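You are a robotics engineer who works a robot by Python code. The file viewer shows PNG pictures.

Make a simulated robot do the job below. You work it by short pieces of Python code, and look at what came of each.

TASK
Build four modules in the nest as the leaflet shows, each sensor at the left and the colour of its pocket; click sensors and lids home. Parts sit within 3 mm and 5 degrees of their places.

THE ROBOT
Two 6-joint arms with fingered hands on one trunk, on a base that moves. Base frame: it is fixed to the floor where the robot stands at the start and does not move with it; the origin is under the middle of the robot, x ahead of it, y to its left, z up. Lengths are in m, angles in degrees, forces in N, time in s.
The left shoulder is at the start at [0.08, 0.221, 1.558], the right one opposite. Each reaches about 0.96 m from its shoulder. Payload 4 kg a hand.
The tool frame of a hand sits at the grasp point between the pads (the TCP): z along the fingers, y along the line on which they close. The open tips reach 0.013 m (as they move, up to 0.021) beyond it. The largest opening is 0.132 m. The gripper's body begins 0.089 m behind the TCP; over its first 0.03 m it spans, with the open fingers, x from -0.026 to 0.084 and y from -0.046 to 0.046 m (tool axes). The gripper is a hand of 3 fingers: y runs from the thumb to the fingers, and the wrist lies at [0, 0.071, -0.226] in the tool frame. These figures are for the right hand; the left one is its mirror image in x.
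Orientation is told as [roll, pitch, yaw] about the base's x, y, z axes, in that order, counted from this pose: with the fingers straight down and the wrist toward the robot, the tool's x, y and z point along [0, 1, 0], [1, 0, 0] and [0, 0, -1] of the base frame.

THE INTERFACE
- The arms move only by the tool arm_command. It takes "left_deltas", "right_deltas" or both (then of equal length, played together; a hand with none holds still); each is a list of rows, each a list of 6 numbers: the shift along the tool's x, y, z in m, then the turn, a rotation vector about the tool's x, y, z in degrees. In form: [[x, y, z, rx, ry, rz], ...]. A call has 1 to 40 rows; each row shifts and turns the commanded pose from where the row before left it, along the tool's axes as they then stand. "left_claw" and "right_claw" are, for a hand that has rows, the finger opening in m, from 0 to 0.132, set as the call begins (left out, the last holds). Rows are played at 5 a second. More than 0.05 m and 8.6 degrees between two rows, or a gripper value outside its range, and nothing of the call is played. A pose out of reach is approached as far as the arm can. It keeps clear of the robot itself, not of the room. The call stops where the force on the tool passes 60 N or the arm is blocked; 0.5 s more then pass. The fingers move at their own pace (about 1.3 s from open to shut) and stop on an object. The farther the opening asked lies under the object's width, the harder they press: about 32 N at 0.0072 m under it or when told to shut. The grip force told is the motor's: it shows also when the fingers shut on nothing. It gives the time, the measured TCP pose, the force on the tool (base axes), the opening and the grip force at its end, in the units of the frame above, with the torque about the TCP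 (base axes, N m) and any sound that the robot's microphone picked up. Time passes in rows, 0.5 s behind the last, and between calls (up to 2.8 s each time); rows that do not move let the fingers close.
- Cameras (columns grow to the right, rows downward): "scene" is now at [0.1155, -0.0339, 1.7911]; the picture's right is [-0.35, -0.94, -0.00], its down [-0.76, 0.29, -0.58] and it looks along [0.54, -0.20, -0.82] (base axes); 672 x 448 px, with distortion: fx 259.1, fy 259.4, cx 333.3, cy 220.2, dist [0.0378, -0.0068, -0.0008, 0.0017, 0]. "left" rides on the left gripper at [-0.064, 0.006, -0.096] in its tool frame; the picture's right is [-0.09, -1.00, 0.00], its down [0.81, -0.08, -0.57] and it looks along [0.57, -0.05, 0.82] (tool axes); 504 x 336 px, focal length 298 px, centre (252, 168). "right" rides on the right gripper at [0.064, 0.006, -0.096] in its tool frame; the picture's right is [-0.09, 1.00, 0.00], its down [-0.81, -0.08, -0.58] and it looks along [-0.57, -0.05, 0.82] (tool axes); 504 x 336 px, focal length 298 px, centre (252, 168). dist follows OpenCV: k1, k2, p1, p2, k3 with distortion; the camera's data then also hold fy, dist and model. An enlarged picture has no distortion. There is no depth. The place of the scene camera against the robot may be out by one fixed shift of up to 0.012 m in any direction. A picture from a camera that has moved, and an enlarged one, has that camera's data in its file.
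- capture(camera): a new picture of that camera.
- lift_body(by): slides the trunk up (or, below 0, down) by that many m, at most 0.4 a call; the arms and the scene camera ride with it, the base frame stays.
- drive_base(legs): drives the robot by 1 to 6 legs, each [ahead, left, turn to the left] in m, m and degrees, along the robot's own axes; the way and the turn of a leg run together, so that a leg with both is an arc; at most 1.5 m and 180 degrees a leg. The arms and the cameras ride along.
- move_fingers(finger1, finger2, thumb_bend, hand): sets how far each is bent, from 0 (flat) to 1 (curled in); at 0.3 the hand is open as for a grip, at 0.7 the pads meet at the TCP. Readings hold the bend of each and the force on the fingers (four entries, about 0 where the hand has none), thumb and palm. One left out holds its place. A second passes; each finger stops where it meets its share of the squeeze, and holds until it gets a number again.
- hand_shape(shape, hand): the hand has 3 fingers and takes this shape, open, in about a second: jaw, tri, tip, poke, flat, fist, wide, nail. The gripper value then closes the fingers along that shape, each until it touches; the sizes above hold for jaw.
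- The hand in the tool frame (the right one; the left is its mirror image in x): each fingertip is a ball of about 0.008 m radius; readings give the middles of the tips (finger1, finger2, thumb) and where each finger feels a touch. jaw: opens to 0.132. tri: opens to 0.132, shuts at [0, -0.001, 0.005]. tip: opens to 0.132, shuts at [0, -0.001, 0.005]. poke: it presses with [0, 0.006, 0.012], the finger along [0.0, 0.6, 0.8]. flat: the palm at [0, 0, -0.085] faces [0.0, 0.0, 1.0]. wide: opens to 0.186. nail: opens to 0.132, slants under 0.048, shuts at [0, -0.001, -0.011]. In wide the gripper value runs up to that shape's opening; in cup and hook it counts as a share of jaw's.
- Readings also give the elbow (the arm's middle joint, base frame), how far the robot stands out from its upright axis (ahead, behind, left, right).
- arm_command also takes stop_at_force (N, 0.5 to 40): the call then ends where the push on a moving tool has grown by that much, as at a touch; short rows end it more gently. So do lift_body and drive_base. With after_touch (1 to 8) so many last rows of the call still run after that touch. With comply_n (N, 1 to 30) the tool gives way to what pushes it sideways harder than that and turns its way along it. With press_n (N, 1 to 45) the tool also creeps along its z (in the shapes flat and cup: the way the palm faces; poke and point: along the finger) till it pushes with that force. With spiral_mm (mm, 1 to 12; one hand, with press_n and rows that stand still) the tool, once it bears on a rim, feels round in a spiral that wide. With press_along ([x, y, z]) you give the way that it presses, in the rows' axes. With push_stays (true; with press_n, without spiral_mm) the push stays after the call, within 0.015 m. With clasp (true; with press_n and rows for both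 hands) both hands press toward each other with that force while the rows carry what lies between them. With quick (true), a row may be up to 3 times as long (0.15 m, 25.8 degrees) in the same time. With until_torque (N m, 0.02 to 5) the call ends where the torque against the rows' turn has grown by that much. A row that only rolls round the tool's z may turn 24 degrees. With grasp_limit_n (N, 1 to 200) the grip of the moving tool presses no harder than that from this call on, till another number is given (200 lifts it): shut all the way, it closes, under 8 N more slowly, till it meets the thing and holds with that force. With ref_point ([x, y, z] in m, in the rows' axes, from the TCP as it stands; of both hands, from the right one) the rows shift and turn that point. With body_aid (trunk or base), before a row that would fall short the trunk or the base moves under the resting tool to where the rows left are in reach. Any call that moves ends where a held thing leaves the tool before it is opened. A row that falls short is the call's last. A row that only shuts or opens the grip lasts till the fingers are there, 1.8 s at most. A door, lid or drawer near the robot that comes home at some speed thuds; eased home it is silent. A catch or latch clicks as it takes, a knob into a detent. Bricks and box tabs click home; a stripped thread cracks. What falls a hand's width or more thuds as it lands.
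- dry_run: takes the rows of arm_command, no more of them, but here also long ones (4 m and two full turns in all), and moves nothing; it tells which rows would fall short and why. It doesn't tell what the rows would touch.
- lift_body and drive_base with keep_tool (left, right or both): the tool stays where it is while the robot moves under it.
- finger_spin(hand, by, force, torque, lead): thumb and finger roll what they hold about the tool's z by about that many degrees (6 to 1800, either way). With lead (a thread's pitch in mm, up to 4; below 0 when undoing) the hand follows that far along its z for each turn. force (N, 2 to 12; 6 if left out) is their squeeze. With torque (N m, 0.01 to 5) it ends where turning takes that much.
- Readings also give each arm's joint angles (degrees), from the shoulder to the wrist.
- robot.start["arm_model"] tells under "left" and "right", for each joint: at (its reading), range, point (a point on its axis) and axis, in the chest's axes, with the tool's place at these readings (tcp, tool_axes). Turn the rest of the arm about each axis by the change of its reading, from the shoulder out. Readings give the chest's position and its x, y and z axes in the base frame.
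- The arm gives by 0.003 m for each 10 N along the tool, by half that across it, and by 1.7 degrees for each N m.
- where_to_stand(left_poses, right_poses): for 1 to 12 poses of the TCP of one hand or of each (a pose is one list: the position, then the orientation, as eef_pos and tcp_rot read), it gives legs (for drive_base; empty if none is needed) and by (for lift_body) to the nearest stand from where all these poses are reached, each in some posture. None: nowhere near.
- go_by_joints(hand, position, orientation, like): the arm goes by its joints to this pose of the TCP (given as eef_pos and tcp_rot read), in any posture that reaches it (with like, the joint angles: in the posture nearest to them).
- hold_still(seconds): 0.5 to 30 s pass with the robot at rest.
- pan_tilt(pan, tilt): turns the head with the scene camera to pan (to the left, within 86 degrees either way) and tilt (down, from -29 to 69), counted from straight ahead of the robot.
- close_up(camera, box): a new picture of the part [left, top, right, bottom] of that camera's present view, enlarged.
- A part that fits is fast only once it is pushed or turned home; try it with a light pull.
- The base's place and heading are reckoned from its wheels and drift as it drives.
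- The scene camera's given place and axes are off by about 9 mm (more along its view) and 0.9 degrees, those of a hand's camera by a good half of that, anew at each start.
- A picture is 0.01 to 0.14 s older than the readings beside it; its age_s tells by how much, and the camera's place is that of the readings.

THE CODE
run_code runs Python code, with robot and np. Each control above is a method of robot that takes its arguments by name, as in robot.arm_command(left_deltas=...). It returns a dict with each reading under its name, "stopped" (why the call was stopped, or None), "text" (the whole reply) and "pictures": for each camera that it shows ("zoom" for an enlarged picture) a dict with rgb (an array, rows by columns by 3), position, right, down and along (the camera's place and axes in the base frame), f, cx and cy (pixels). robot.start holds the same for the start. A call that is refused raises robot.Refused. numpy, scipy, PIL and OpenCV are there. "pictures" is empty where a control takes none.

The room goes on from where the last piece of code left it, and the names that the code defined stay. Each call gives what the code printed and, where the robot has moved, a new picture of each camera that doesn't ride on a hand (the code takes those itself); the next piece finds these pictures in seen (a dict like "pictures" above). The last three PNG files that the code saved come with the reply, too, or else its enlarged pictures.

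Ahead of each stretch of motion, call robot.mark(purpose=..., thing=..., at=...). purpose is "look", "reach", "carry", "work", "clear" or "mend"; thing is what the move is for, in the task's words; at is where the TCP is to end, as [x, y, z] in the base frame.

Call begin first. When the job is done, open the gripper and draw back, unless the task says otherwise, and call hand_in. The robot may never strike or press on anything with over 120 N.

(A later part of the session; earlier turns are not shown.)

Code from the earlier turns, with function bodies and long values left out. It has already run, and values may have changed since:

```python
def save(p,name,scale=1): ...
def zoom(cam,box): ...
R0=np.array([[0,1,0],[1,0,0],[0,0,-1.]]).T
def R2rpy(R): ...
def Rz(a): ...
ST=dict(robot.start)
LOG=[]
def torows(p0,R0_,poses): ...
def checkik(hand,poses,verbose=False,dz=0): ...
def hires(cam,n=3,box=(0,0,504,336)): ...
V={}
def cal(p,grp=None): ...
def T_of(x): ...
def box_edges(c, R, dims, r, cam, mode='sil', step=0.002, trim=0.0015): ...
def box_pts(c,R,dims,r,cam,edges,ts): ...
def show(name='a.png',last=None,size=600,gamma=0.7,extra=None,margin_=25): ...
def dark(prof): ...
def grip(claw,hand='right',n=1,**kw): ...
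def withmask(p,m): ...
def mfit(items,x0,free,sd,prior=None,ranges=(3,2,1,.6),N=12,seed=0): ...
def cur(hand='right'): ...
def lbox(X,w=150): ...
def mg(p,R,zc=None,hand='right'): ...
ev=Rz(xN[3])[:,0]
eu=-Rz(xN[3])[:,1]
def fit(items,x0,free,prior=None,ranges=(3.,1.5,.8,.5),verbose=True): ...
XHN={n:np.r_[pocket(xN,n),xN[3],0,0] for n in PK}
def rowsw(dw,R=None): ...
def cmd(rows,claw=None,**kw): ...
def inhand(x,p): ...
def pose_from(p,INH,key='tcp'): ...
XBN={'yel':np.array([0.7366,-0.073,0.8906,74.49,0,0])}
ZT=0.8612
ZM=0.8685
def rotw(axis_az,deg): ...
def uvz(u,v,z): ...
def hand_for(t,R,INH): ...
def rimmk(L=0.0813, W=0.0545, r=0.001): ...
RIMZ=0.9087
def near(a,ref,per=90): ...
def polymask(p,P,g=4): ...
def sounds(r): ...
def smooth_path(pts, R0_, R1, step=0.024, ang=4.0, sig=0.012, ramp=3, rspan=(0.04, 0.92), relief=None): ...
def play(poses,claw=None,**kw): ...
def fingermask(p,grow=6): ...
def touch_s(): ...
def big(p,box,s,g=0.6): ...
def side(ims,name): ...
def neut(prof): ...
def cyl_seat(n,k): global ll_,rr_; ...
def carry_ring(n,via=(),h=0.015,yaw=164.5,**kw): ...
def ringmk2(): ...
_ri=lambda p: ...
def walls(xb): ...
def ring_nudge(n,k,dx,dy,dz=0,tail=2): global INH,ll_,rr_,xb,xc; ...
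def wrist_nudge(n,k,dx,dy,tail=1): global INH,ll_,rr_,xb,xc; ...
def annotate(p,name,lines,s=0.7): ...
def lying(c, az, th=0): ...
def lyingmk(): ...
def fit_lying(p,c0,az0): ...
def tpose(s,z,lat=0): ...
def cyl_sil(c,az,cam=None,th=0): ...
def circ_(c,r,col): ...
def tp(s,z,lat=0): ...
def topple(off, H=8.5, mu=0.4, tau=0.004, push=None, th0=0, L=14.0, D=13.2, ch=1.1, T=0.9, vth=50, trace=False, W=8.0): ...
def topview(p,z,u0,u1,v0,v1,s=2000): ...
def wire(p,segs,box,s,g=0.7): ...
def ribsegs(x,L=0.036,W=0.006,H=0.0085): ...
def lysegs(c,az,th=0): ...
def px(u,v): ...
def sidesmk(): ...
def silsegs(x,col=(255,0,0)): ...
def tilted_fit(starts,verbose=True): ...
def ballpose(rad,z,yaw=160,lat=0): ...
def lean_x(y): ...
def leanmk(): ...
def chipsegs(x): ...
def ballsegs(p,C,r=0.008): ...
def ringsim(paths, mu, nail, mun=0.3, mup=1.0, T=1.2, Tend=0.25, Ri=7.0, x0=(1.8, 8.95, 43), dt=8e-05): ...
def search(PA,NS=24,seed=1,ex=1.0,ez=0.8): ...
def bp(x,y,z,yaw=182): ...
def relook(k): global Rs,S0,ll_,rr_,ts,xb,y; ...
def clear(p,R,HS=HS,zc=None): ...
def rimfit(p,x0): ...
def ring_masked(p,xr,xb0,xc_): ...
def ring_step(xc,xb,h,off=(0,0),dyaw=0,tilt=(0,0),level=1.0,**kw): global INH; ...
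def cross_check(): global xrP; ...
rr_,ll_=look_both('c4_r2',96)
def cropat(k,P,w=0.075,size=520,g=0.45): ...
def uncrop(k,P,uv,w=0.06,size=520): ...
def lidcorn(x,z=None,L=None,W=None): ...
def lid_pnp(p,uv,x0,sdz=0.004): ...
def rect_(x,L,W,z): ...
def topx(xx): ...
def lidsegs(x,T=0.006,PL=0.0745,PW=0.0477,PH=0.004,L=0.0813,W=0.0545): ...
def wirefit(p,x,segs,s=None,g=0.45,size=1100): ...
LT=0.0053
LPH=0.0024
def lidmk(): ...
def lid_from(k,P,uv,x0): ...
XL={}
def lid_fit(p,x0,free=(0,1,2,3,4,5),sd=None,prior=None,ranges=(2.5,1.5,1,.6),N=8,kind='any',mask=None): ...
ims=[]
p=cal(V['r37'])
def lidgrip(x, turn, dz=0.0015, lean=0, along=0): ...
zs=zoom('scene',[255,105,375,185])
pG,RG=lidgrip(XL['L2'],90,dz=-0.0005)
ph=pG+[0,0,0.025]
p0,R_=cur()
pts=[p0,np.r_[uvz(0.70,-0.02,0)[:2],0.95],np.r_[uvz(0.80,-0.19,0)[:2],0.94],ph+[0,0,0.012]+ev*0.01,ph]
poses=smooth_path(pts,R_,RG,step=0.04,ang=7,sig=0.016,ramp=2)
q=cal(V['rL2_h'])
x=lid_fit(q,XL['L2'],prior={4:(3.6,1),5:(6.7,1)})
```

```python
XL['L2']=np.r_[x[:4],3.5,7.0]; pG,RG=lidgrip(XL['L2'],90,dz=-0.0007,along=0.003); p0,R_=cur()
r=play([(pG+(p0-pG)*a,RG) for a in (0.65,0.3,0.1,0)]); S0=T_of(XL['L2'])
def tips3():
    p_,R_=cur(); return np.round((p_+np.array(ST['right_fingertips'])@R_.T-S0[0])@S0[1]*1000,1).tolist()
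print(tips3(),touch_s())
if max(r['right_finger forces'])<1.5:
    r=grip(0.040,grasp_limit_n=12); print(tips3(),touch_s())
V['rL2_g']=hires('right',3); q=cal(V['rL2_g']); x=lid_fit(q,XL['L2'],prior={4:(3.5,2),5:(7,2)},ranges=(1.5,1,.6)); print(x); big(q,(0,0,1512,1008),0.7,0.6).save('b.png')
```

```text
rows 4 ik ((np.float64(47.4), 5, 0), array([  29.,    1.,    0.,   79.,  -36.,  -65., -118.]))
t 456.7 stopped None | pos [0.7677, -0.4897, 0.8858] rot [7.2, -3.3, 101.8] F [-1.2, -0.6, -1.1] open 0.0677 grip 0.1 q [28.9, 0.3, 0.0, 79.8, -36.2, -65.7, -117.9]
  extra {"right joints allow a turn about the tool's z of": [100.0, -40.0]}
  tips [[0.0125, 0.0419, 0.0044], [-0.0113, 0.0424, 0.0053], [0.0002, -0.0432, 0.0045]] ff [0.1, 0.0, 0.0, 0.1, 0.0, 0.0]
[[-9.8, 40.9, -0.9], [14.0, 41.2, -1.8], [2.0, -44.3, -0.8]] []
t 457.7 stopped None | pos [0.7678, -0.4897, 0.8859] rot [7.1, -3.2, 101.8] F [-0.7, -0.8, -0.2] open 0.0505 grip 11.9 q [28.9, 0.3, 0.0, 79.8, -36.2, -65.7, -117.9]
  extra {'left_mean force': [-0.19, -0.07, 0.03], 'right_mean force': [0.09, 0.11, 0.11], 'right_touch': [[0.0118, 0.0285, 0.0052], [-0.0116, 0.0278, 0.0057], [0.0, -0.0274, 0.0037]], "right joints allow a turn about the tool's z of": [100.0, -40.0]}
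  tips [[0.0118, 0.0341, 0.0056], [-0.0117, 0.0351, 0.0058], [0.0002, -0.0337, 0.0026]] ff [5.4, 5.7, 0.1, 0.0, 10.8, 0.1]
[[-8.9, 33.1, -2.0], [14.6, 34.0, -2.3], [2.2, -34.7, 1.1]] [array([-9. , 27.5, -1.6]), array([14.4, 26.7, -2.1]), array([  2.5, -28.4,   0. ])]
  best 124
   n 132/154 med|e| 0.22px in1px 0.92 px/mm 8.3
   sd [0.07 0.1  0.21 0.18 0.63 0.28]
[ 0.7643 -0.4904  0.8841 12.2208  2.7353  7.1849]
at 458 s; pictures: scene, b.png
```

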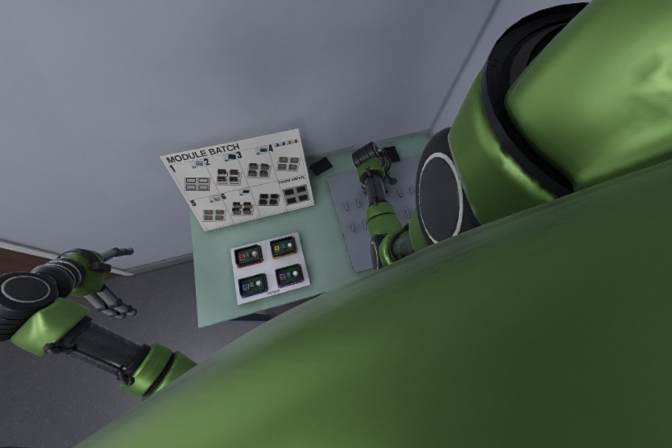

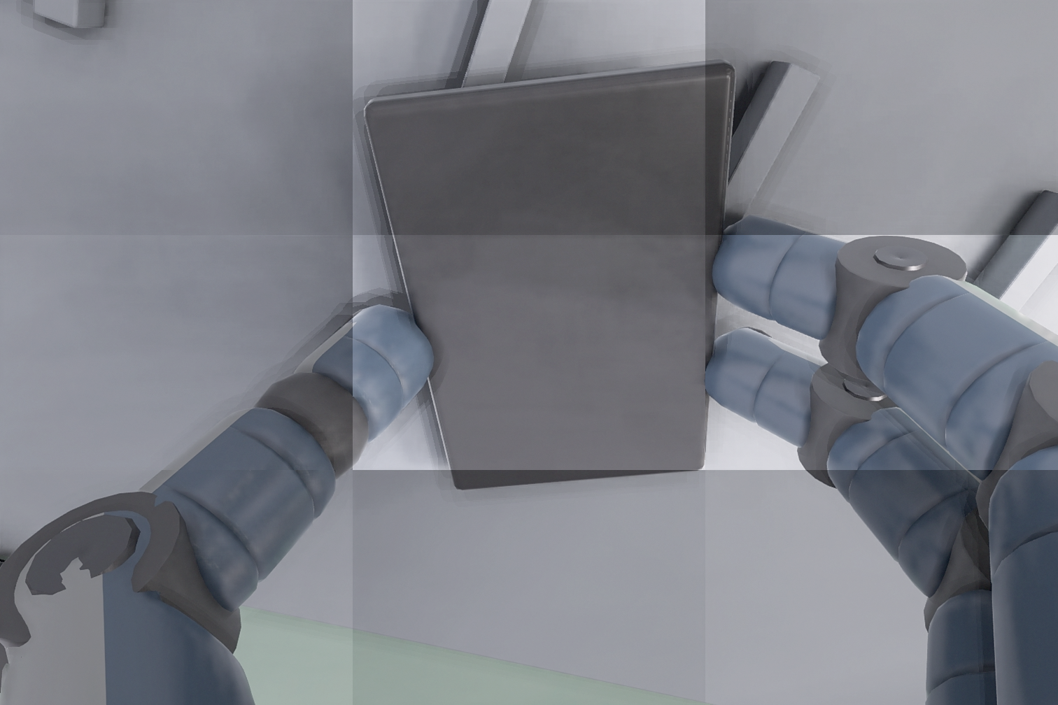

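```python
INH=inhand(x,q); print(INH[0]*1000,R2rpy(cur()[1]))
pl=cal(V['l_before_lids']); XR={}
for n in ('red','yel','blue','pur'):
    XR[n]=mfit([(withmask(pl,fingermask(pl,5)),rimmk(),dark)],np.r_[XBN[n][:2],RIMZ,74.58,0,0],[0,1,3],{0:.0015,1:.0015},prior={3:(74.58,1)},N=8,ranges=(2,1,.6)); print(n,XR[n],'against the board',((XR[n][:3]-XBN[n][:3])@Rz(74.58)*1000).round(1))
def lid_target(xr,h,INH):
    Rl=Rz(near(xr[3],R2rpy(cur()[1]@INH[1]@R0)[2]+ (164.58-R2rpy(cur()[1])[2]),180)); return hand_for(np.r_[xr[:2],RIMZ+LT+h],Rl,INH)
pt,Rt=hand_for(np.r_[XR['red'][:2],RIMZ+LT+LPH+0.006],Rz(XR['red'][3]),INH); print(pt,R2rpy(Rt),mg(pt,Rt))
```

```text
[3.3889 0.4817 2.8909] [  7.0706  -3.2687 101.6353]
  best 60
   n 74/74 med|e| 0.16px in1px 0.80 px/mm 4.7
   sd [0.09 0.15 0.22]
red [ 0.7703  0.0465  0.9087 74.5233  0.      0.    ] against the board [-0.2 -0.1 19.8]
  best 71
   n 74/74 med|e| 0.24px in1px 0.88 px/mm 4.1
   sd [0.09 0.18 0.21]
yel [ 0.7362 -0.0732  0.9087 74.5449  0.      0.    ] against the board [ 0.3 -2.2 19.9]
  best 60
   n 64/74 med|e| 0.19px in1px 0.89 px/mm 4.8
   sd [0.1  0.16 0.23]
blue [ 0.6691  0.0761  0.9087 74.7811  0.      0.    ] against the board [ 1.1 -0.9 19.2]
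  best 64
   n 54/74 med|e| 0.14px in1px 0.81 px/mm 4.1
   sd [0.12 0.26 0.24]
pur [ 0.6362 -0.0462  0.9087 74.7852  0.      0.    ] against the board [-2.6 -0.9 20.4]
[0.7717 0.0496 0.9253] [ -0.1343  -0.581  164.352 ] 43(j5,el77)
at 458 s; pictures: none, as the robot has not moved
```

```python
p0,R_=cur(); robot.mark(purpose='carry',thing='lid',at=[float(a) for a in pt-[0,0,0.0084]])
pts=[p0,p0+[0,0,0.03],np.r_[uvz(0.82,-0.19,0)[:2],0.935],np.r_[uvz(0.755,0.02,0)[:2],0.948],np.r_[pt[:2],0.948],pt]
r=play(smooth_path(pts,R_,Rt,step=0.036,ang=6,sig=0.010,ramp=3)); print(LOG[-1].get('right_touch'))
def lidpoly(p,x,grow=4): return polymask(p,np.vstack([rect_(x,0.0813,0.0545,0),rect_(x,0.0813,0.0545,-LT),rect_(x,0.0755,0.0487,-LT-LPH)]),grow)
def lid_both(k):
    global rr_,ll_
    V['r'+k]=hires('right',3); V['l'+k]=hires('left',2,lbox(cur()[0]+[0,0.0,-0.02],150)); rr_,ll_=cal(V['r'+k]),cal(V['l'+k])
lid_both('L2_i1'); xl=pose_from(rr_,INH); print(xl)
xl=lid_fit(rr_,xl,ranges=(1,.6,.4),sd={0:.0003,1:.0003},N=4); print(xl)
side([wire(rr_,lidsegs(xl,LT,PH=LPH)+[(rect_(XR['red'],0.0813,0.0545,0),(0,255,0))],(400,0,1200,850),1.0,0.55),wire(ll_,[(rect_(XR['red'],0.0813,0.0545,0),(0,255,0))]+lidsegs(xl,LT,PH=LPH),(150,0,860,672),1.25,0.55)],'a.png')
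```

```text
rows 20 ik ((np.float64(37.2), 5, 11), array([ -48.,    8.,    0.,   77.,  -38.,  -72., -104.]))
t 462.3 stopped None | pos [0.7691, 0.051, 0.9261] rot [-0.1, -0.5, 164.4] F [0.3, -0.4, 0.0] open 0.0508 grip 11.6 q [-48.7, 8.0, 0.0, 77.1, -38.3, -72.5, -103.7]
  extra {'right_touch': [[0.012, 0.0278, 0.0039], [-0.0122, 0.0285, 0.0055], [-0.0005, -0.0271, 0.0041]], "right joints allow a turn about the tool's z of": [100.0, -50.0]}
  tips [[0.0118, 0.0341, 0.0056], [-0.0117, 0.0351, 0.0058], [0.0002, -0.0337, 0.0026]] ff [5.7, 5.8, 0.1, 0.0, 11.7, 0.1]
[[0.012, 0.0278, 0.0039], [-0.0122, 0.0285, 0.0055], [-0.0005, -0.0271, 0.0041]]
[ 0.7681  0.0487  0.9233 74.7798  0.0292 -0.0623]
  best 118
   n 132/154 med|e| 0.23px in1px 0.89 px/mm 8.2
   sd [0.08 0.06 0.15 0.12 0.46 0.2 ]
[ 0.7683  0.0489  0.9231 74.8091  0.0387 -0.3474]
at 462 s; pictures: scene, a.png
```

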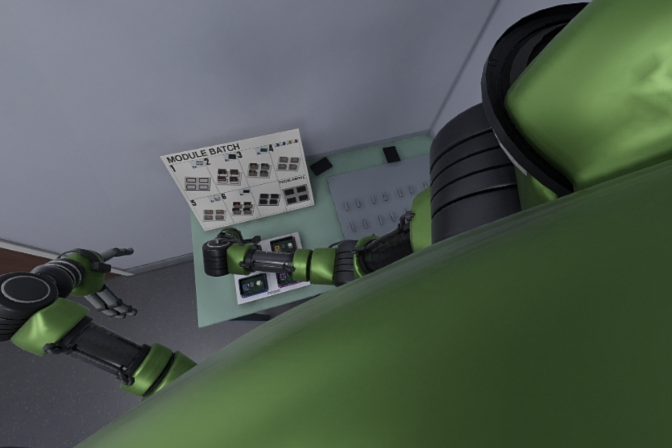

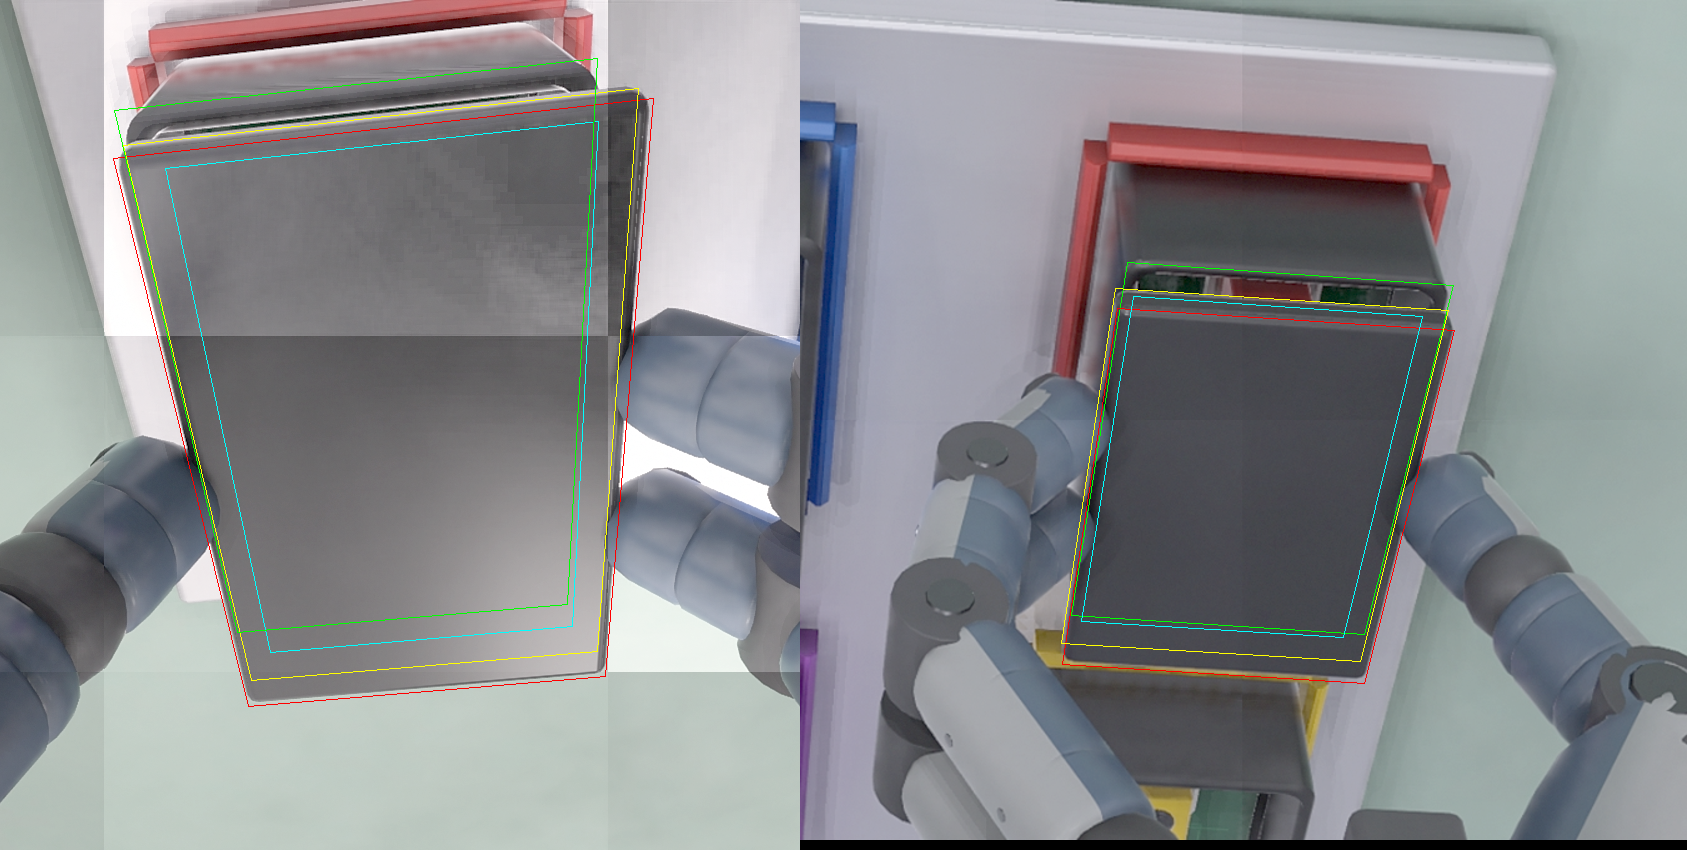

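```python
print(XHN)
def hous_sil():
    # x = middle of the rim; outer upright edges, foot edges, and top edges against the background
    def mk(x,cam):
        def geo(x): t,R=T_of(x); return t-R[:,2]*0.0175,R,np.array([0.0813,0.0545,0.035])
        c,R,D=geo(x); E=box_edges(c,R,D,0,cam); ver=[e for e in E if e[0]==2]; top=[e for e in E if (e[0]==0 and e[2]==1) or (e[0]==1 and e[1]==1)]
        def fn(x):
            c,R,D=geo(x); o=[box_pts(c,R,D,rr,cam,EE,[np.linspace(*{0:(-.9,.9,40),1:(-.78,.78,24),2:(-.2,.88,16)}[e[0]]) for e in EE]) for EE,rr in ((top,0.001),(ver,0.004)) if EE]
            return tuple(np.vstack([a[i] for a in o]) for i in range(3))
        return fn
    return mk
m=withmask(rr_,fingermask(rr_,5)|lidpoly(rr_,xl,5))
xr=mfit([(m,hous_sil(),'any')],XR['red'],[0,1,2],{0:.001,1:.001},prior={2:(RIMZ,.001)},N=8,ranges=(2,1,.6)); print(xr); show('a.png',size=900,gamma=0.55)
big(rr_,(480,0,1080,200),2.5,0.55).save('b.png')
```

```text
{'blue': array([ 0.6696,  0.075 ,  0.8762, 74.5845,  0.    ,  0.    ]), 'red': array([ 0.77  ,  0.0474,  0.8762, 74.5845,  0.    ,  0.    ]), 'pur': array([ 0.6366, -0.0446,  0.8762, 74.5845,  0.    ,  0.    ]), 'yel': array([ 0.737 , -0.0723,  0.8762, 74.5845,  0.    ,  0.    ])}
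  best 18
   n 32/136 med|e| 1.08px in1px 0.38 px/mm 7.3
   sd [0.15 0.12 1.  ]
[ 0.7699  0.0467  0.9087 74.5233  0.      0.    ]
at 462 s; pictures: a.png, b.png
```

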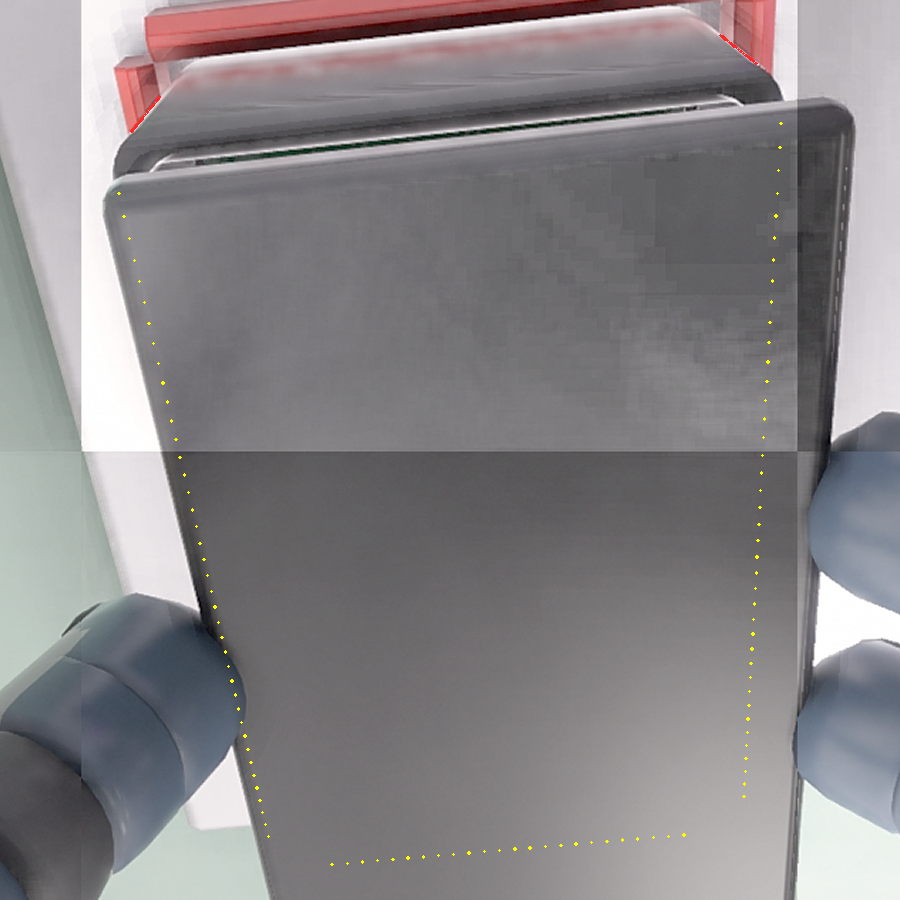

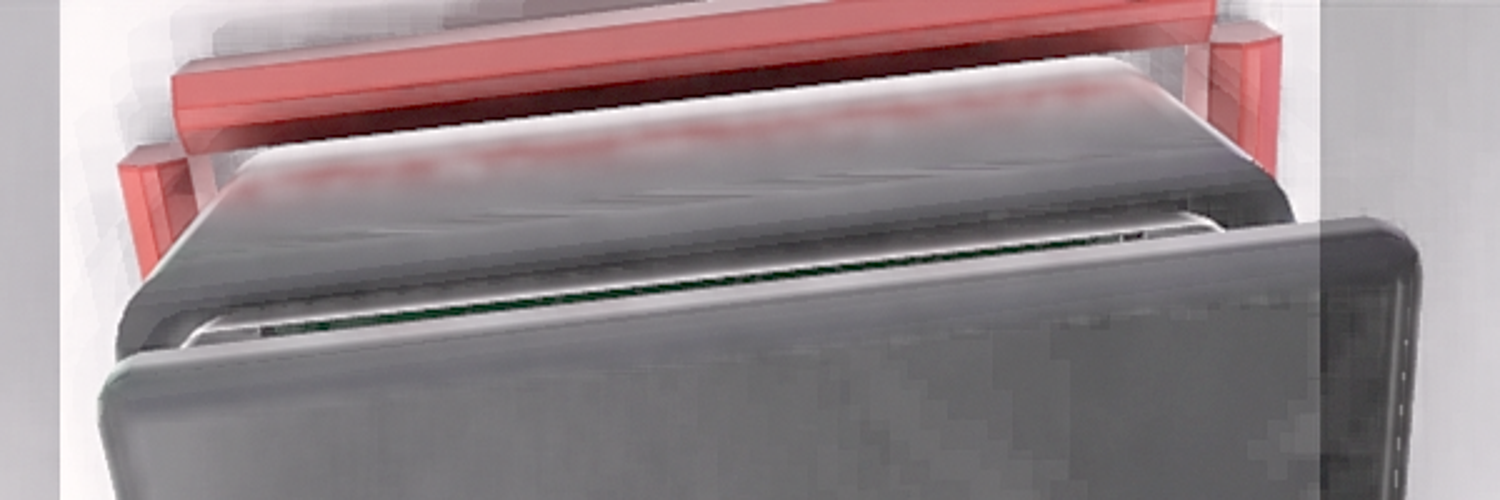

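```python
def inner_mk(xi=None):
    # the inner top edge of the end wall nearest to the camera, as it stands against the inside
    def mk(x,cam):
        def fn(x):
            t,R=T_of(x); cl=R.T@(cam-t); sg=np.sign(cl[0]); w=(x[6] if xi is None else xi); r=0.001; c=np.array([sg*(w+r),0,-r]); d=(c-cl)*[1,0,1]; d/=np.linalg.norm(d); n=np.array([d[2],0,-d[0]]); n*=np.sign(-sg*n[0])
            P=c+r*n+np.linspace(-0.019,0.019,24)[:,None]*[0,1,0]; return P@R.T+t,np.tile(R[:,1],(24,1)),np.tile(R@n,(24,1))
        return fn
    return mk
for k,n in (('rc3_s','yel'),('rc2_s','red'),('rc1_s','blue'),('rc3_i1','yel')):
    p=cal(V[k]); m=withmask(p,fingermask(p,5)); xr_=mfit([(m,hous_sil(),dark)],XR[n],[0,1,2,3],{0:.001,1:.001},prior={3:(74.58,.7)},N=8,ranges=(2,1,.6))
    xi_=fit([(m,inner_mk(),'light')],np.r_[xr_,0.03815],[6],ranges=(1,.6,.4)); print(k,xr_[:4],xi_[6])
```

```text
best 77
   n 86/136 med|e| 0.18px in1px 0.90 px/mm 6.2
   sd [0.08 0.19 0.25 0.2 ]
   n 15/24 med|e| 0.03px in1px 1.00 px/mm 7.1
   sd [0.09]
rc3_s [ 0.7366 -0.075   0.9116 74.5609] 0.0376275460965993
  best 70
   n 75/136 med|e| 0.17px in1px 0.81 px/mm 5.9
   sd [0.13 0.26 0.29 0.22]
   n 23/24 med|e| 0.32px in1px 0.87 px/mm 6.8
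   sd [0.09]
rc2_s [ 0.7705  0.0472  0.9102 74.657 ] 0.03839879544413695
  best 87
   n 96/136 med|e| 0.70px in1px 0.74 px/mm 6.2
   sd [0.12 0.17 0.25 0.2 ]
   n 24/24 med|e| 0.06px in1px 1.00 px/mm 7.2
   sd [0.07]
rc1_s [ 0.6681  0.0734  0.9102 74.4984] 0.03795681327748536
  best 64
   n 77/136 med|e| 0.40px in1px 0.81 px/mm 6.8
   sd [0.1  0.2  0.24 0.23]
   n 23/24 med|e| 0.39px in1px 1.00 px/mm 8.0
   sd [0.09]
rc3_i1 [ 0.7372 -0.073   0.9084 74.7411] 0.03811268077027991
at 462 s; pictures: none, as the robot has not moved
```

```python
RZ2=0.9096
def lid_look(n,k,take=True):
    global xl,xr,xrl,xll,INH
    if take: lid_both(k)
    xl=lid_fit(rr_,pose_from(rr_,INH),ranges=(1,.6,.4),sd={0:.0003,1:.0003},N=3); INH=inhand(xl,rr_)
    m=withmask(rr_,fingermask(rr_,5)|lidpoly(rr_,xl,5)); x0=np.r_[XR[n][:2],RZ2,XR[n][3],0,0]
    xr=mfit([(m,hous_sil(),'any'),(m,inner_mk(0.038),'light')],x0,[0,1],{0:.001,1:.001},N=12,ranges=(2,1,.6,.4)); L1=fit.last
    Rs=Rz(xr[3]); d=(xl[:3]-xr[:3])@Rs*1000; a=T_of(xl)[1][:,2]@Rs
    print('RIGHT: lid against the rim',d[:2].round(2),'plate bottom above the rim',round(d[2]-LT*1000,2),'yaw',round(near(xl[3]-xr[3],0,180),2),'tilt',np.degrees(a[:2]).round(2))
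    xll=lid_fit(ll_,xl,free=(0,1,3),ranges=(2,1,.6),sd={0:.001,1:.001},N=6); L2=fit.last
    m=withmask(ll_,fingermask(ll_,5)|lidpoly(ll_,xll,4)); xrl=mfit([(m,hous_sil(),dark),(m,inner_mk(0.038),'any')],np.r_[XR[n][:2],RZ2,XR[n][3],0,0],[0,1],{0:.0007,1:.0007},N=8,ranges=(1.5,1,.6)); L3=fit.last
    d2=(xll[:3]-xrl[:3])@Rs*1000; print('LEFT: lid against the rim',d2[:2].round(2),'yaw',round(near(xll[3]-xrl[3],0,180),2),'rim moved',((xrl[:3]-XR[n][:3])@Rs*1000)[:2].round(2))
    show('a.png',last=L1+L2+L3,size=520,gamma=0.55)
lid_look('red','L2_i1',take=False)
```

```text
best 118
   n 132/154 med|e| 0.23px in1px 0.89 px/mm 8.2
   sd [0.08 0.06 0.15 0.12 0.46 0.2 ]
  best 50
   n 32/136 med|e| 0.35px in1px 0.78 px/mm 7.3
   n 24/24 med|e| 0.11px in1px 1.00 px/mm 8.8
   sd [0.09 0.06]
RIGHT: lid against the rim [1.49 2.06] plate bottom above the rim 8.2 yaw 0.29 tilt [-0.35 -0.04]
  best 108
   n 118/154 med|e| 0.28px in1px 0.89 px/mm 4.7
   sd [0.08 0.1  0.15]
  best 36
   n 16/96 med|e| 0.76px in1px 0.94 px/mm 4.4
   n 23/24 med|e| 0.28px in1px 0.83 px/mm 4.8
   sd [0.18 0.18]
LEFT: lid against the rim [0.68 1.36] yaw 0.35 rim moved [1.5  0.95]
at 462 s; pictures: a.png
```

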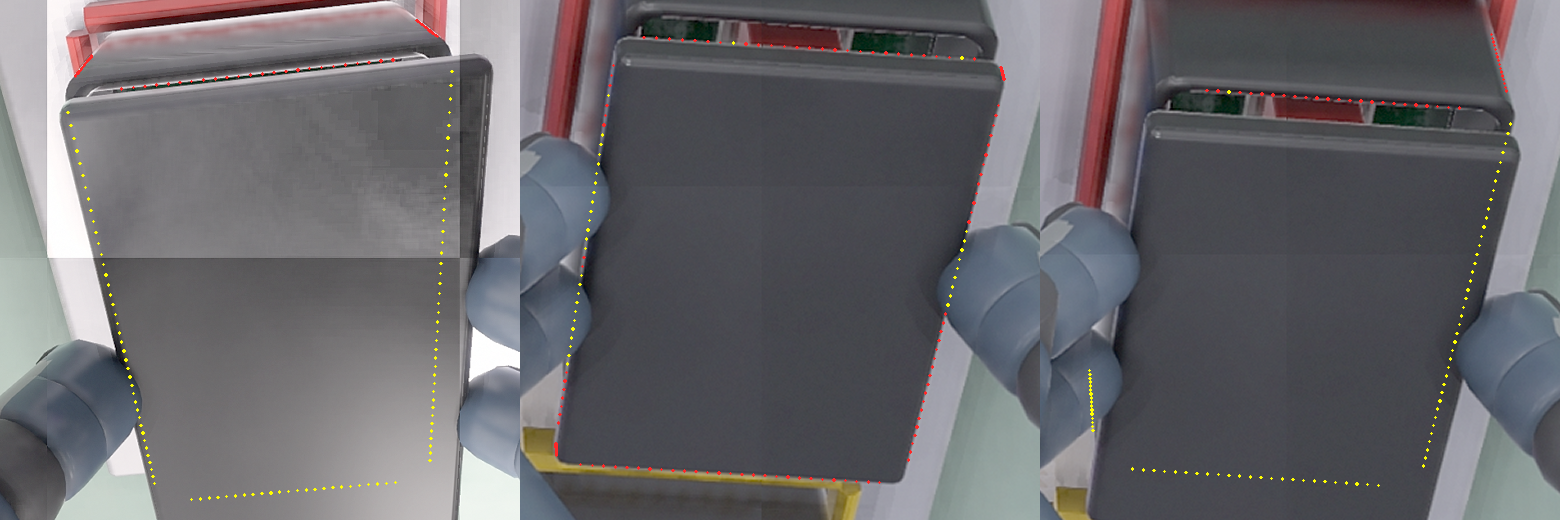

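```python
Rs=Rz(74.58)
r=cmd(rowsw([Rs@np.array([-1.1,-1.7,-1.5])/1000,Rs@np.array([-0.2,-0.3,-2.6])/1000])+[[0.]*6])
lid_look('red','L2_i2')
```

```text
t 463.0 stopped None | pos [0.772, 0.0504, 0.9232] rot [-0.1, -0.5, 164.4] F [0.7, 0.7, 0.0] open 0.0508 grip 11.9 q [-48.3, 8.0, 0.0, 76.7, -38.3, -71.8, -103.6]
  extra {'right_touch': [[0.0112, 0.028, 0.0054], [-0.0119, 0.0289, 0.0055], [-0.0005, -0.0271, 0.0041]], "right joints allow a turn about the tool's z of": [290.0, -50.0]}
  tips [[0.0118, 0.0341, 0.0056], [-0.0117, 0.0351, 0.0058], [0.0002, -0.0337, 0.0026]] ff [5.9, 5.8, 0.1, 0.0, 11.6, 0.1]
  best 119
   n 133/154 med|e| 0.24px in1px 0.87 px/mm 8.2
   sd [0.08 0.06 0.14 0.12 0.45 0.2 ]
  best 30
   n 31/136 med|e| 0.08px in1px 0.97 px/mm 7.4
   sd [0.08 0.07]
RIGHT: lid against the rim [ 0.15 -0.12] plate bottom above the rim 5.67 yaw 0.25 tilt [-0.39  0.02]
  best 116
   n 121/154 med|e| 0.29px in1px 0.91 px/mm 4.7
   sd [0.08 0.1  0.16]
  best 40
   n 16/96 med|e| 0.70px in1px 0.75 px/mm 4.4
   n 21/24 med|e| 0.23px in1px 1.00 px/mm 4.8
   sd [0.18 0.17]
LEFT: lid against the rim [-0.39 -0.76] yaw 0.45 rim moved [1.49 1.03]
at 463 s; pictures: scene, a.png
```

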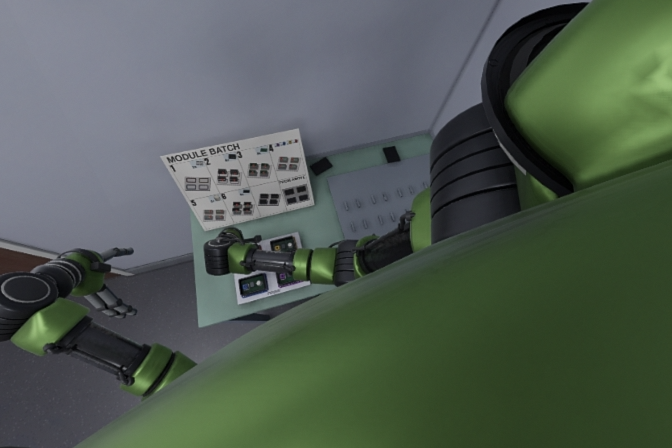

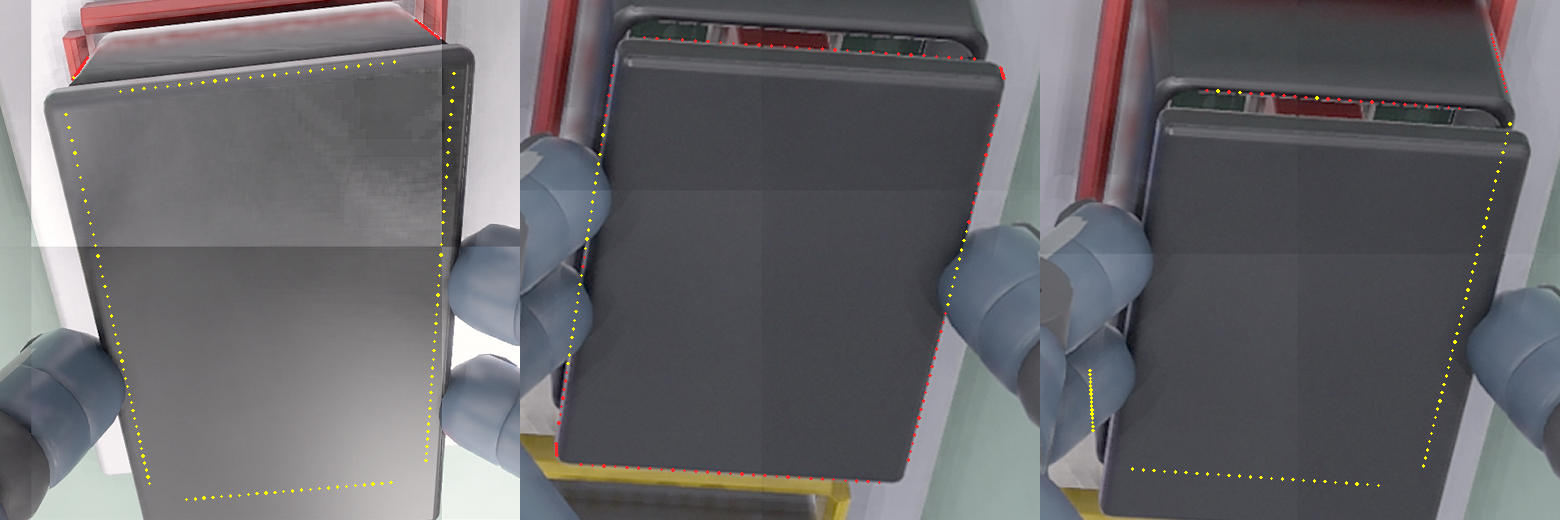

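```python
robot.mark(purpose='work',thing='lid',at=[float(a) for a in cur()[0]-[0,0,0.0057]])
r=cmd(rowsw([[0,0,-0.002]]*2+[[0,0,-0.0015]]*5),stop_at_force=12); print(sounds(r),r['right_force'],LOG[-1].get('right_touch'))
lid_look('red','L2_i3')
side([big(rr_,(480,0,1080,200),1.5,0.55),big(ll_,(330,100,760,330),1.8,0.55)],'b.png')
```

```text
t 465.2 stopped stopped in row 7 (right hand): the force on the tool changed by as much as was asked; the commanded pose now lies on the row's line, as far along as the tool got | pos [0.7713, 0.0503, 0.9172] rot [-0.1, -0.6, 164.4] F [-2.0, -1.0, 4.1] open 0.051 grip 11.6 q [-48.3, 8.4, 0.0, 75.2, -38.5, -71.0, -103.0]
  extra {'right_touch': [[0.0111, 0.0279, 0.0054], [-0.0119, 0.0279, 0.0058], [0.0004, -0.027, 0.0027]], "right joints allow a turn about the tool's z of": [290.0, -50.0], 'heard': 'snap', 'stopped in row 7 (right hand)': "the force on the tool changed by as much as was asked; the commanded pose now lies on the row's line, as far along as the tool got"}
  tips [[0.0118, 0.0341, 0.0056], [-0.0117, 0.0351, 0.0058], [0.0001, -0.0331, 0.0028]] ff [7.0, 6.9, 0.0, 0.0, 12.4, 0.0]
['heard: snap'] [-2.0, -1.0, 4.1] [[0.0111, 0.0279, 0.0054], [-0.0119, 0.0279, 0.0058], [0.0004, -0.027, 0.0027]]
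  best 115
   n 131/154 med|e| 0.23px in1px 0.87 px/mm 8.3
   sd [0.08 0.06 0.15 0.12 0.45 0.19]
  best 27
   n 28/136 med|e| 0.09px in1px 0.96 px/mm 7.7
   sd [0.09 0.07]
RIGHT: lid against the rim [0.58 0.04] plate bottom above the rim 0.86 yaw 0.15 tilt [0.18 0.09]
  best 94
   n 119/154 med|e| 0.54px in1px 0.75 px/mm 4.6
   sd [0.08 0.13 0.15]
  best 19
   n 23/96 med|e| 0.46px in1px 0.78 px/mm 4.4
   sd [0.14 1.08]
LEFT: lid against the rim [0.32 0.08] yaw 0.33 rim moved [0.93 0.61]
at 465 s; pictures: scene, a.png, b.png
```

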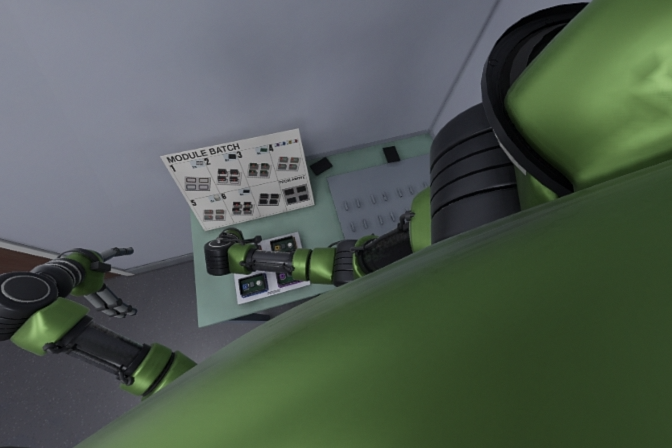

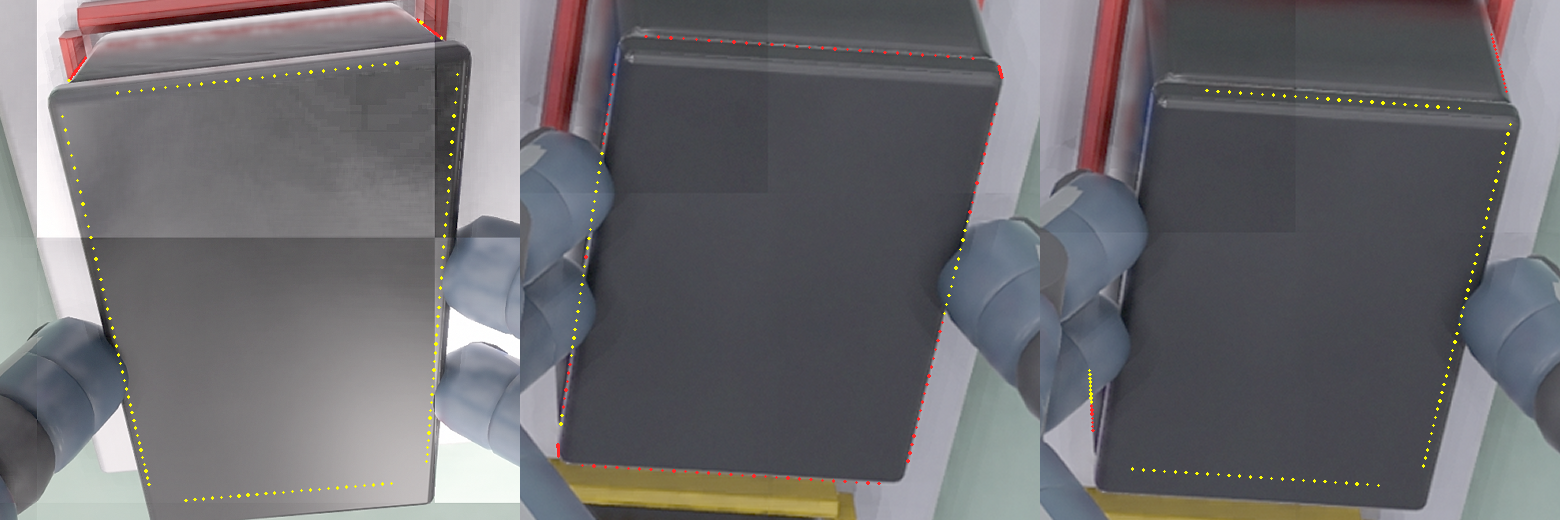

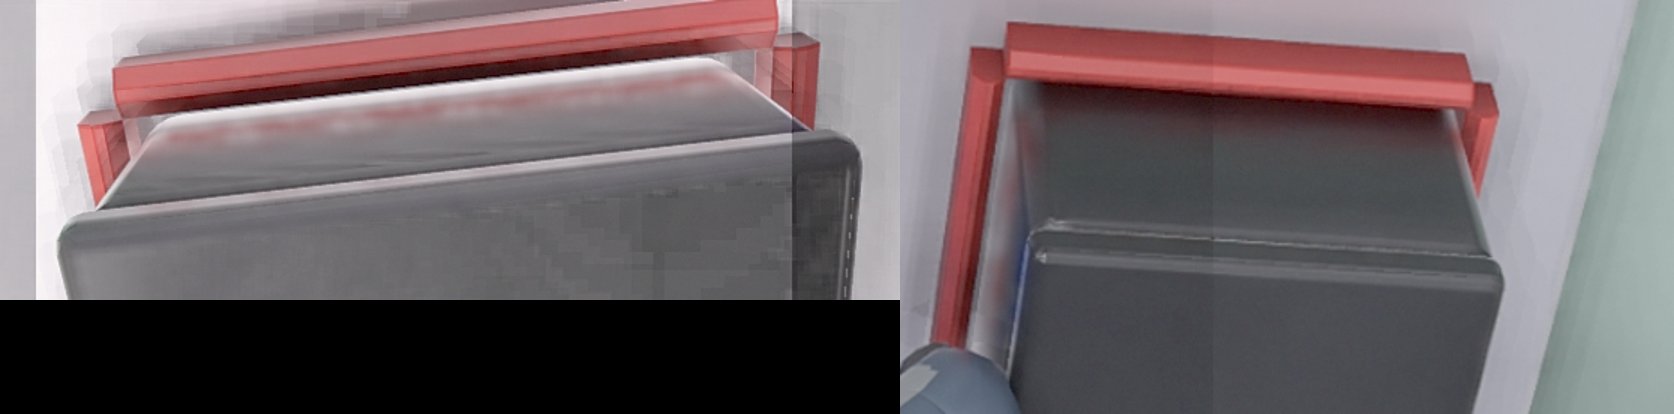

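```python
V['pre']=(rr_,ll_)
r=cmd(rowsw([[0,0,0.0016]]*2)+[[0.]*6]); print(sounds(r))
lid_both('L2_p')
side([big(rr_,(480,0,1080,200),1.5,0.55),big(ll_,(330,100,760,330),1.8,0.55)],'b.png')
```

```text
t 466.0 stopped None | pos [0.771, 0.0497, 0.9181] rot [-0.1, -0.5, 164.4] F [0.5, 0.5, 0.0] open 0.051 grip 11.8 q [-48.5, 8.1, 0.0, 75.7, -38.5, -71.3, -103.0]
  extra {'right_touch': [[0.0108, 0.0274, 0.0055], [-0.0119, 0.0286, 0.005], [0.0001, -0.0268, 0.0034]], "right joints allow a turn about the tool's z of": [290.0, -50.0]}
  tips [[0.0118, 0.0341, 0.0056], [-0.0117, 0.0351, 0.0058], [0.0001, -0.0331, 0.0028]] ff [6.2, 6.2, 0.1, 0.0, 12.3, 0.1]
[]
at 466 s; pictures: scene, b.png
```

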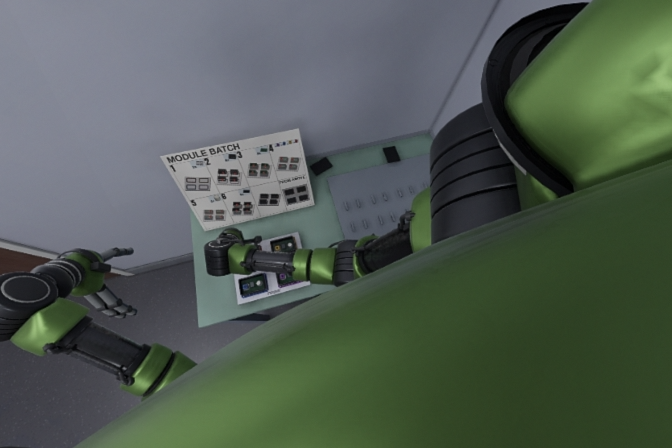

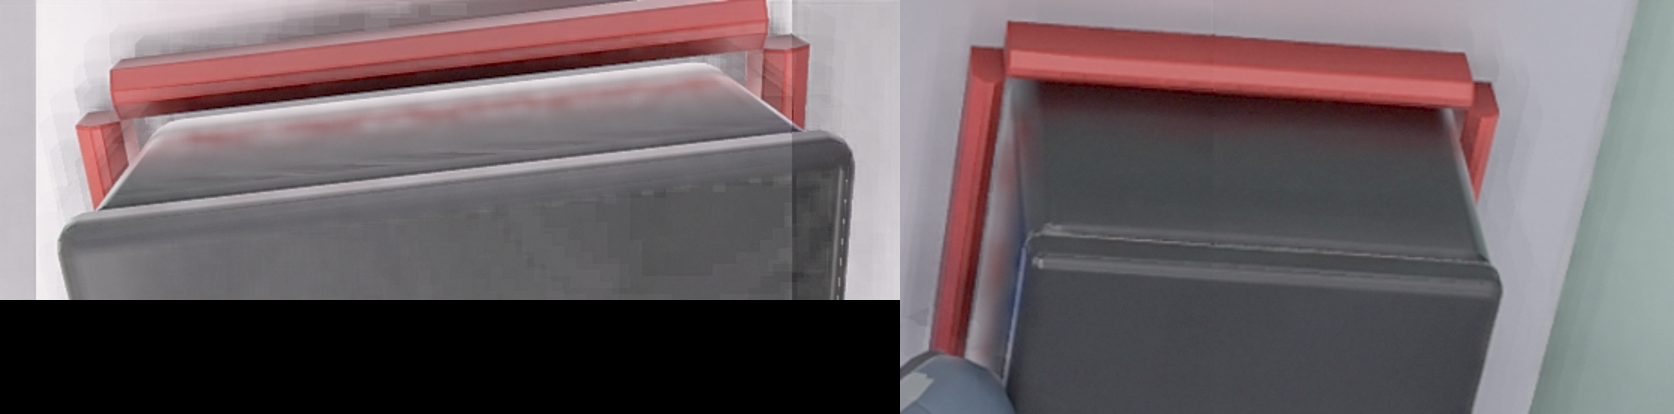

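```python
r=cmd(rowsw([[0,0,-0.0012]]*3),stop_at_force=2.5); print(r['right_force'])
p0,R_=cur(); robot.mark(purpose='clear',thing='lid',at=[float(a) for a in p0+[0,0,0.022]])
r=cmd([[0.]*6]+rowsw([[0,0,0.005],[0,0,0.009]]),0.068,grasp_limit_n=200)
p0,R_=cur(); pG,RG=lidgrip(XL['L4'],-90,dz=0.0008); ph=pG+[0,0,0.025]; print(clear(pG,RG))
for via in ([(0.755,0.02),(0.775,-0.2),(0.70,-0.42)],[(0.77,0.0),(0.80,-0.2),(0.73,-0.42)]):
    pts=[p0,p0+[0,0,0.012]-ev*0.02]+[uvz(*v,z) for v,z in zip(via,(0.948,0.94,0.93))]+[ph+[0,0,0.008]+ev*0.01,ph]
    poses=smooth_path(pts,R_,RG,step=0.045,ang=7.5,sig=0.016,ramp=2,rspan=(0.03,0.9)); t=robot.dry_run(right_deltas=torows(p0,R_,poses)[:40])['text']; print(len(poses),checkik('right',poses),t[:170])
    if 'fall short' not in t: break
for p,R in poses[::4]+[poses[-1]]: print(np.round([p@eu,p@ev,p[2]],3),R2rpy(R).round(0),clear(p,R))
L2=hires('left',2,lbox(uvz(0.73,0.25,0.9),150)); big(cal(L2),(0,0,1008,672),1,0.55).save('a.png')
```

```text
t 467.2 stopped stopped in row 3 (right hand): the force on the tool changed by as much as was asked; the commanded pose now lies on the row's line, as far along as the tool got | pos [0.7714, 0.0497, 0.9182] rot [-0.1, -0.5, 164.4] F [-0.4, 0.7, 1.0] open 0.0492 grip 11.8 q [-48.4, 8.2, 0.0, 75.7, -38.6, -71.3, -103.0]
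  extra {'right_touch': [[0.011, 0.0282, 0.0047], [-0.0117, 0.0273, 0.0044], [-0.0003, -0.0276, 0.0039]], "right joints allow a turn about the tool's z of": [290.0, -50.0], 'stopped in row 3 (right hand)': "the force on the tool changed by as much as was asked; the commanded pose now lies on the row's line, as far along as the tool got"}
  tips [[0.0114, 0.0324, 0.0044], [-0.0117, 0.0325, 0.0047], [0.0003, -0.0339, 0.0036]] ff [5.7, 5.9, 0.0, 0.0, 10.9, 0.1]
[-0.4, 0.7, 1.0]
t 469.1 stopped None | pos [0.7732, 0.05, 0.9311] rot [-0.1, -0.5, 164.4] F [0.4, -0.6, 0.8] open 0.0676 grip 0.0 q [-48.4, 7.7, 0.0, 78.6, -38.1, -73.1, -104.5]
  extra {"right joints allow a turn about the tool's z of": [90.0, -50.0]}
  tips [[0.0122, 0.0409, 0.0049], [-0.012, 0.042, 0.0053], [0.0007, -0.0426, 0.0049]] ff [0.0, 0.1, 0.1, 0.0, 0.0, 0.0]
right wall 41(7) back wall 340(7) 23(j5,el69)
28 ((np.float64(8.1), 5, 22), array([ 81.,   7.,   0.,  75., -37., -96., -70.])) every row is in reach
right fingertips at the last pose, as now bent (base frame): [[0.51, -0.66, 0.902], [0.508, -0.684, 0.902], [0.425, -0.662, 0.902]]
[0.731 0.243 0.938] [ -0.  -1. 165.] right wall 469(15) back wall 302(11) 42(j5,el81)
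[0.746 0.1   0.947] [ -0.  -1. 140.] right wall 385(15) back wall 292(11) 31(j5,el98)
[ 0.758 -0.012  0.947] [ -0.  -1. 111.] right wall 361(15) back wall 296(11) 23(j5,el104)
[ 0.767 -0.112  0.943] [ 0. -0. 82.] right wall 374(15) back wall 279(7) 17(j5,el104)
[ 0.77  -0.212  0.939] [ 0. -0. 52.] right wall 336(11) back wall 241(7) 12(j5,el101)
[ 0.736 -0.315  0.935] [ 0. -0. 23.] right wall 247(11) back wall 247(7) 9(j5,el97)
[ 0.677 -0.448  0.925] [ 0. -0. -6.] right wall 112(7) back wall 291(7) 9(j5,el85)
[ 0.629 -0.518  0.907] [ 0.  0. -6.] right wall 41(7) back wall 340(7) 19(j5,el75)
at 469 s; pictures: scene, a.png
```

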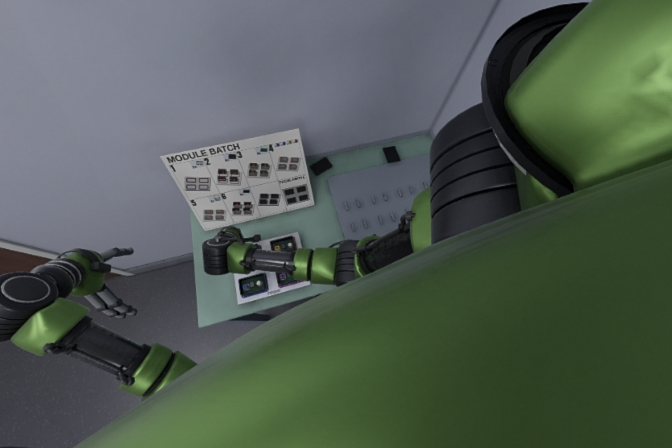

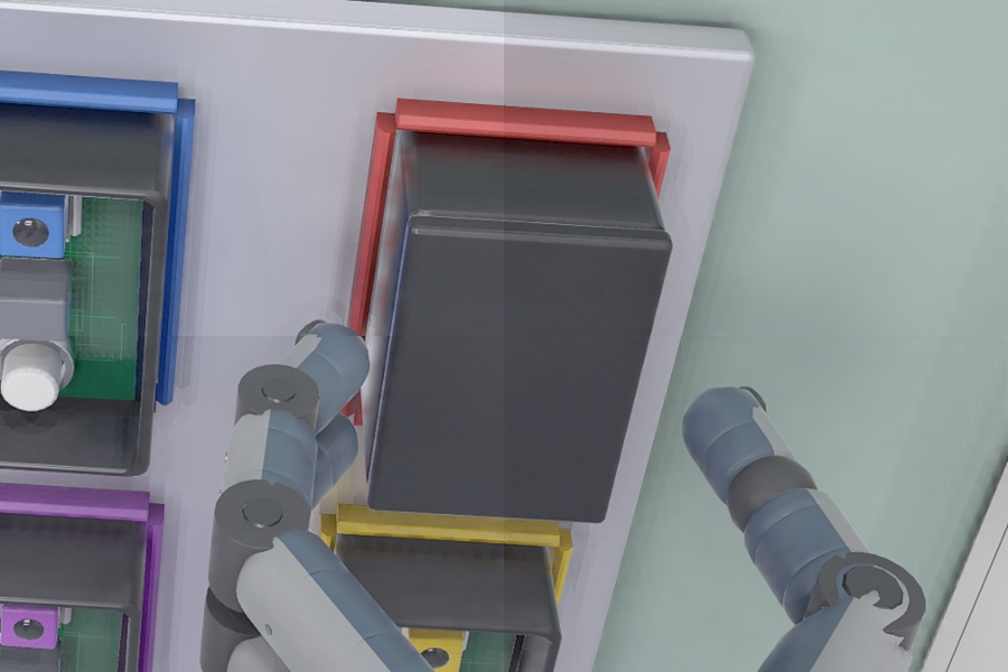

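```python
robot.mark(purpose='reach',thing='lid',at=[float(a) for a in pG])
r=play(poses)
V['rL4_h']=hires('right',3); q=cal(V['rL4_h']); x=lid_fit(q,XL['L4'],prior={4:(0,1),5:(0,1)},N=10); print(x); side([wirefit(q,None,lidsegs(x,LT,PH=LPH),size=700),big(q,(0,0,1512,1008),0.65,0.6)],'a.png')
```

```text
rows 28 ik ((np.float64(8.1), 5, 22), array([ 81.,   7.,   0.,  75., -37., -96., -70.]))
t 475.4 stopped None | pos [0.4675, -0.6672, 0.9071] rot [-0.1, 0.2, -6.2] F [-0.5, 0.1, 0.4] open 0.0677 grip 0.0 q [81.3, 6.2, 0.0, 76.0, -37.6, -96.1, -70.2]
  extra {"right joints allow a turn about the tool's z of": [40.0, -90.0]}
  tips [[0.0122, 0.0409, 0.0049], [-0.012, 0.042, 0.0053], [0.0007, -0.0426, 0.0049]] ff [0.0, 0.1, 0.1, 0.0, 0.0, 0.1]
  best 154
   n 154/154 med|e| 0.25px in1px 0.99 px/mm 6.8
   sd [0.09 0.08 0.23 0.16 0.61 0.32]
[ 0.4682 -0.665   0.879  83.792   0.0806  0.0071]
at 475 s; pictures: scene, a.png
```

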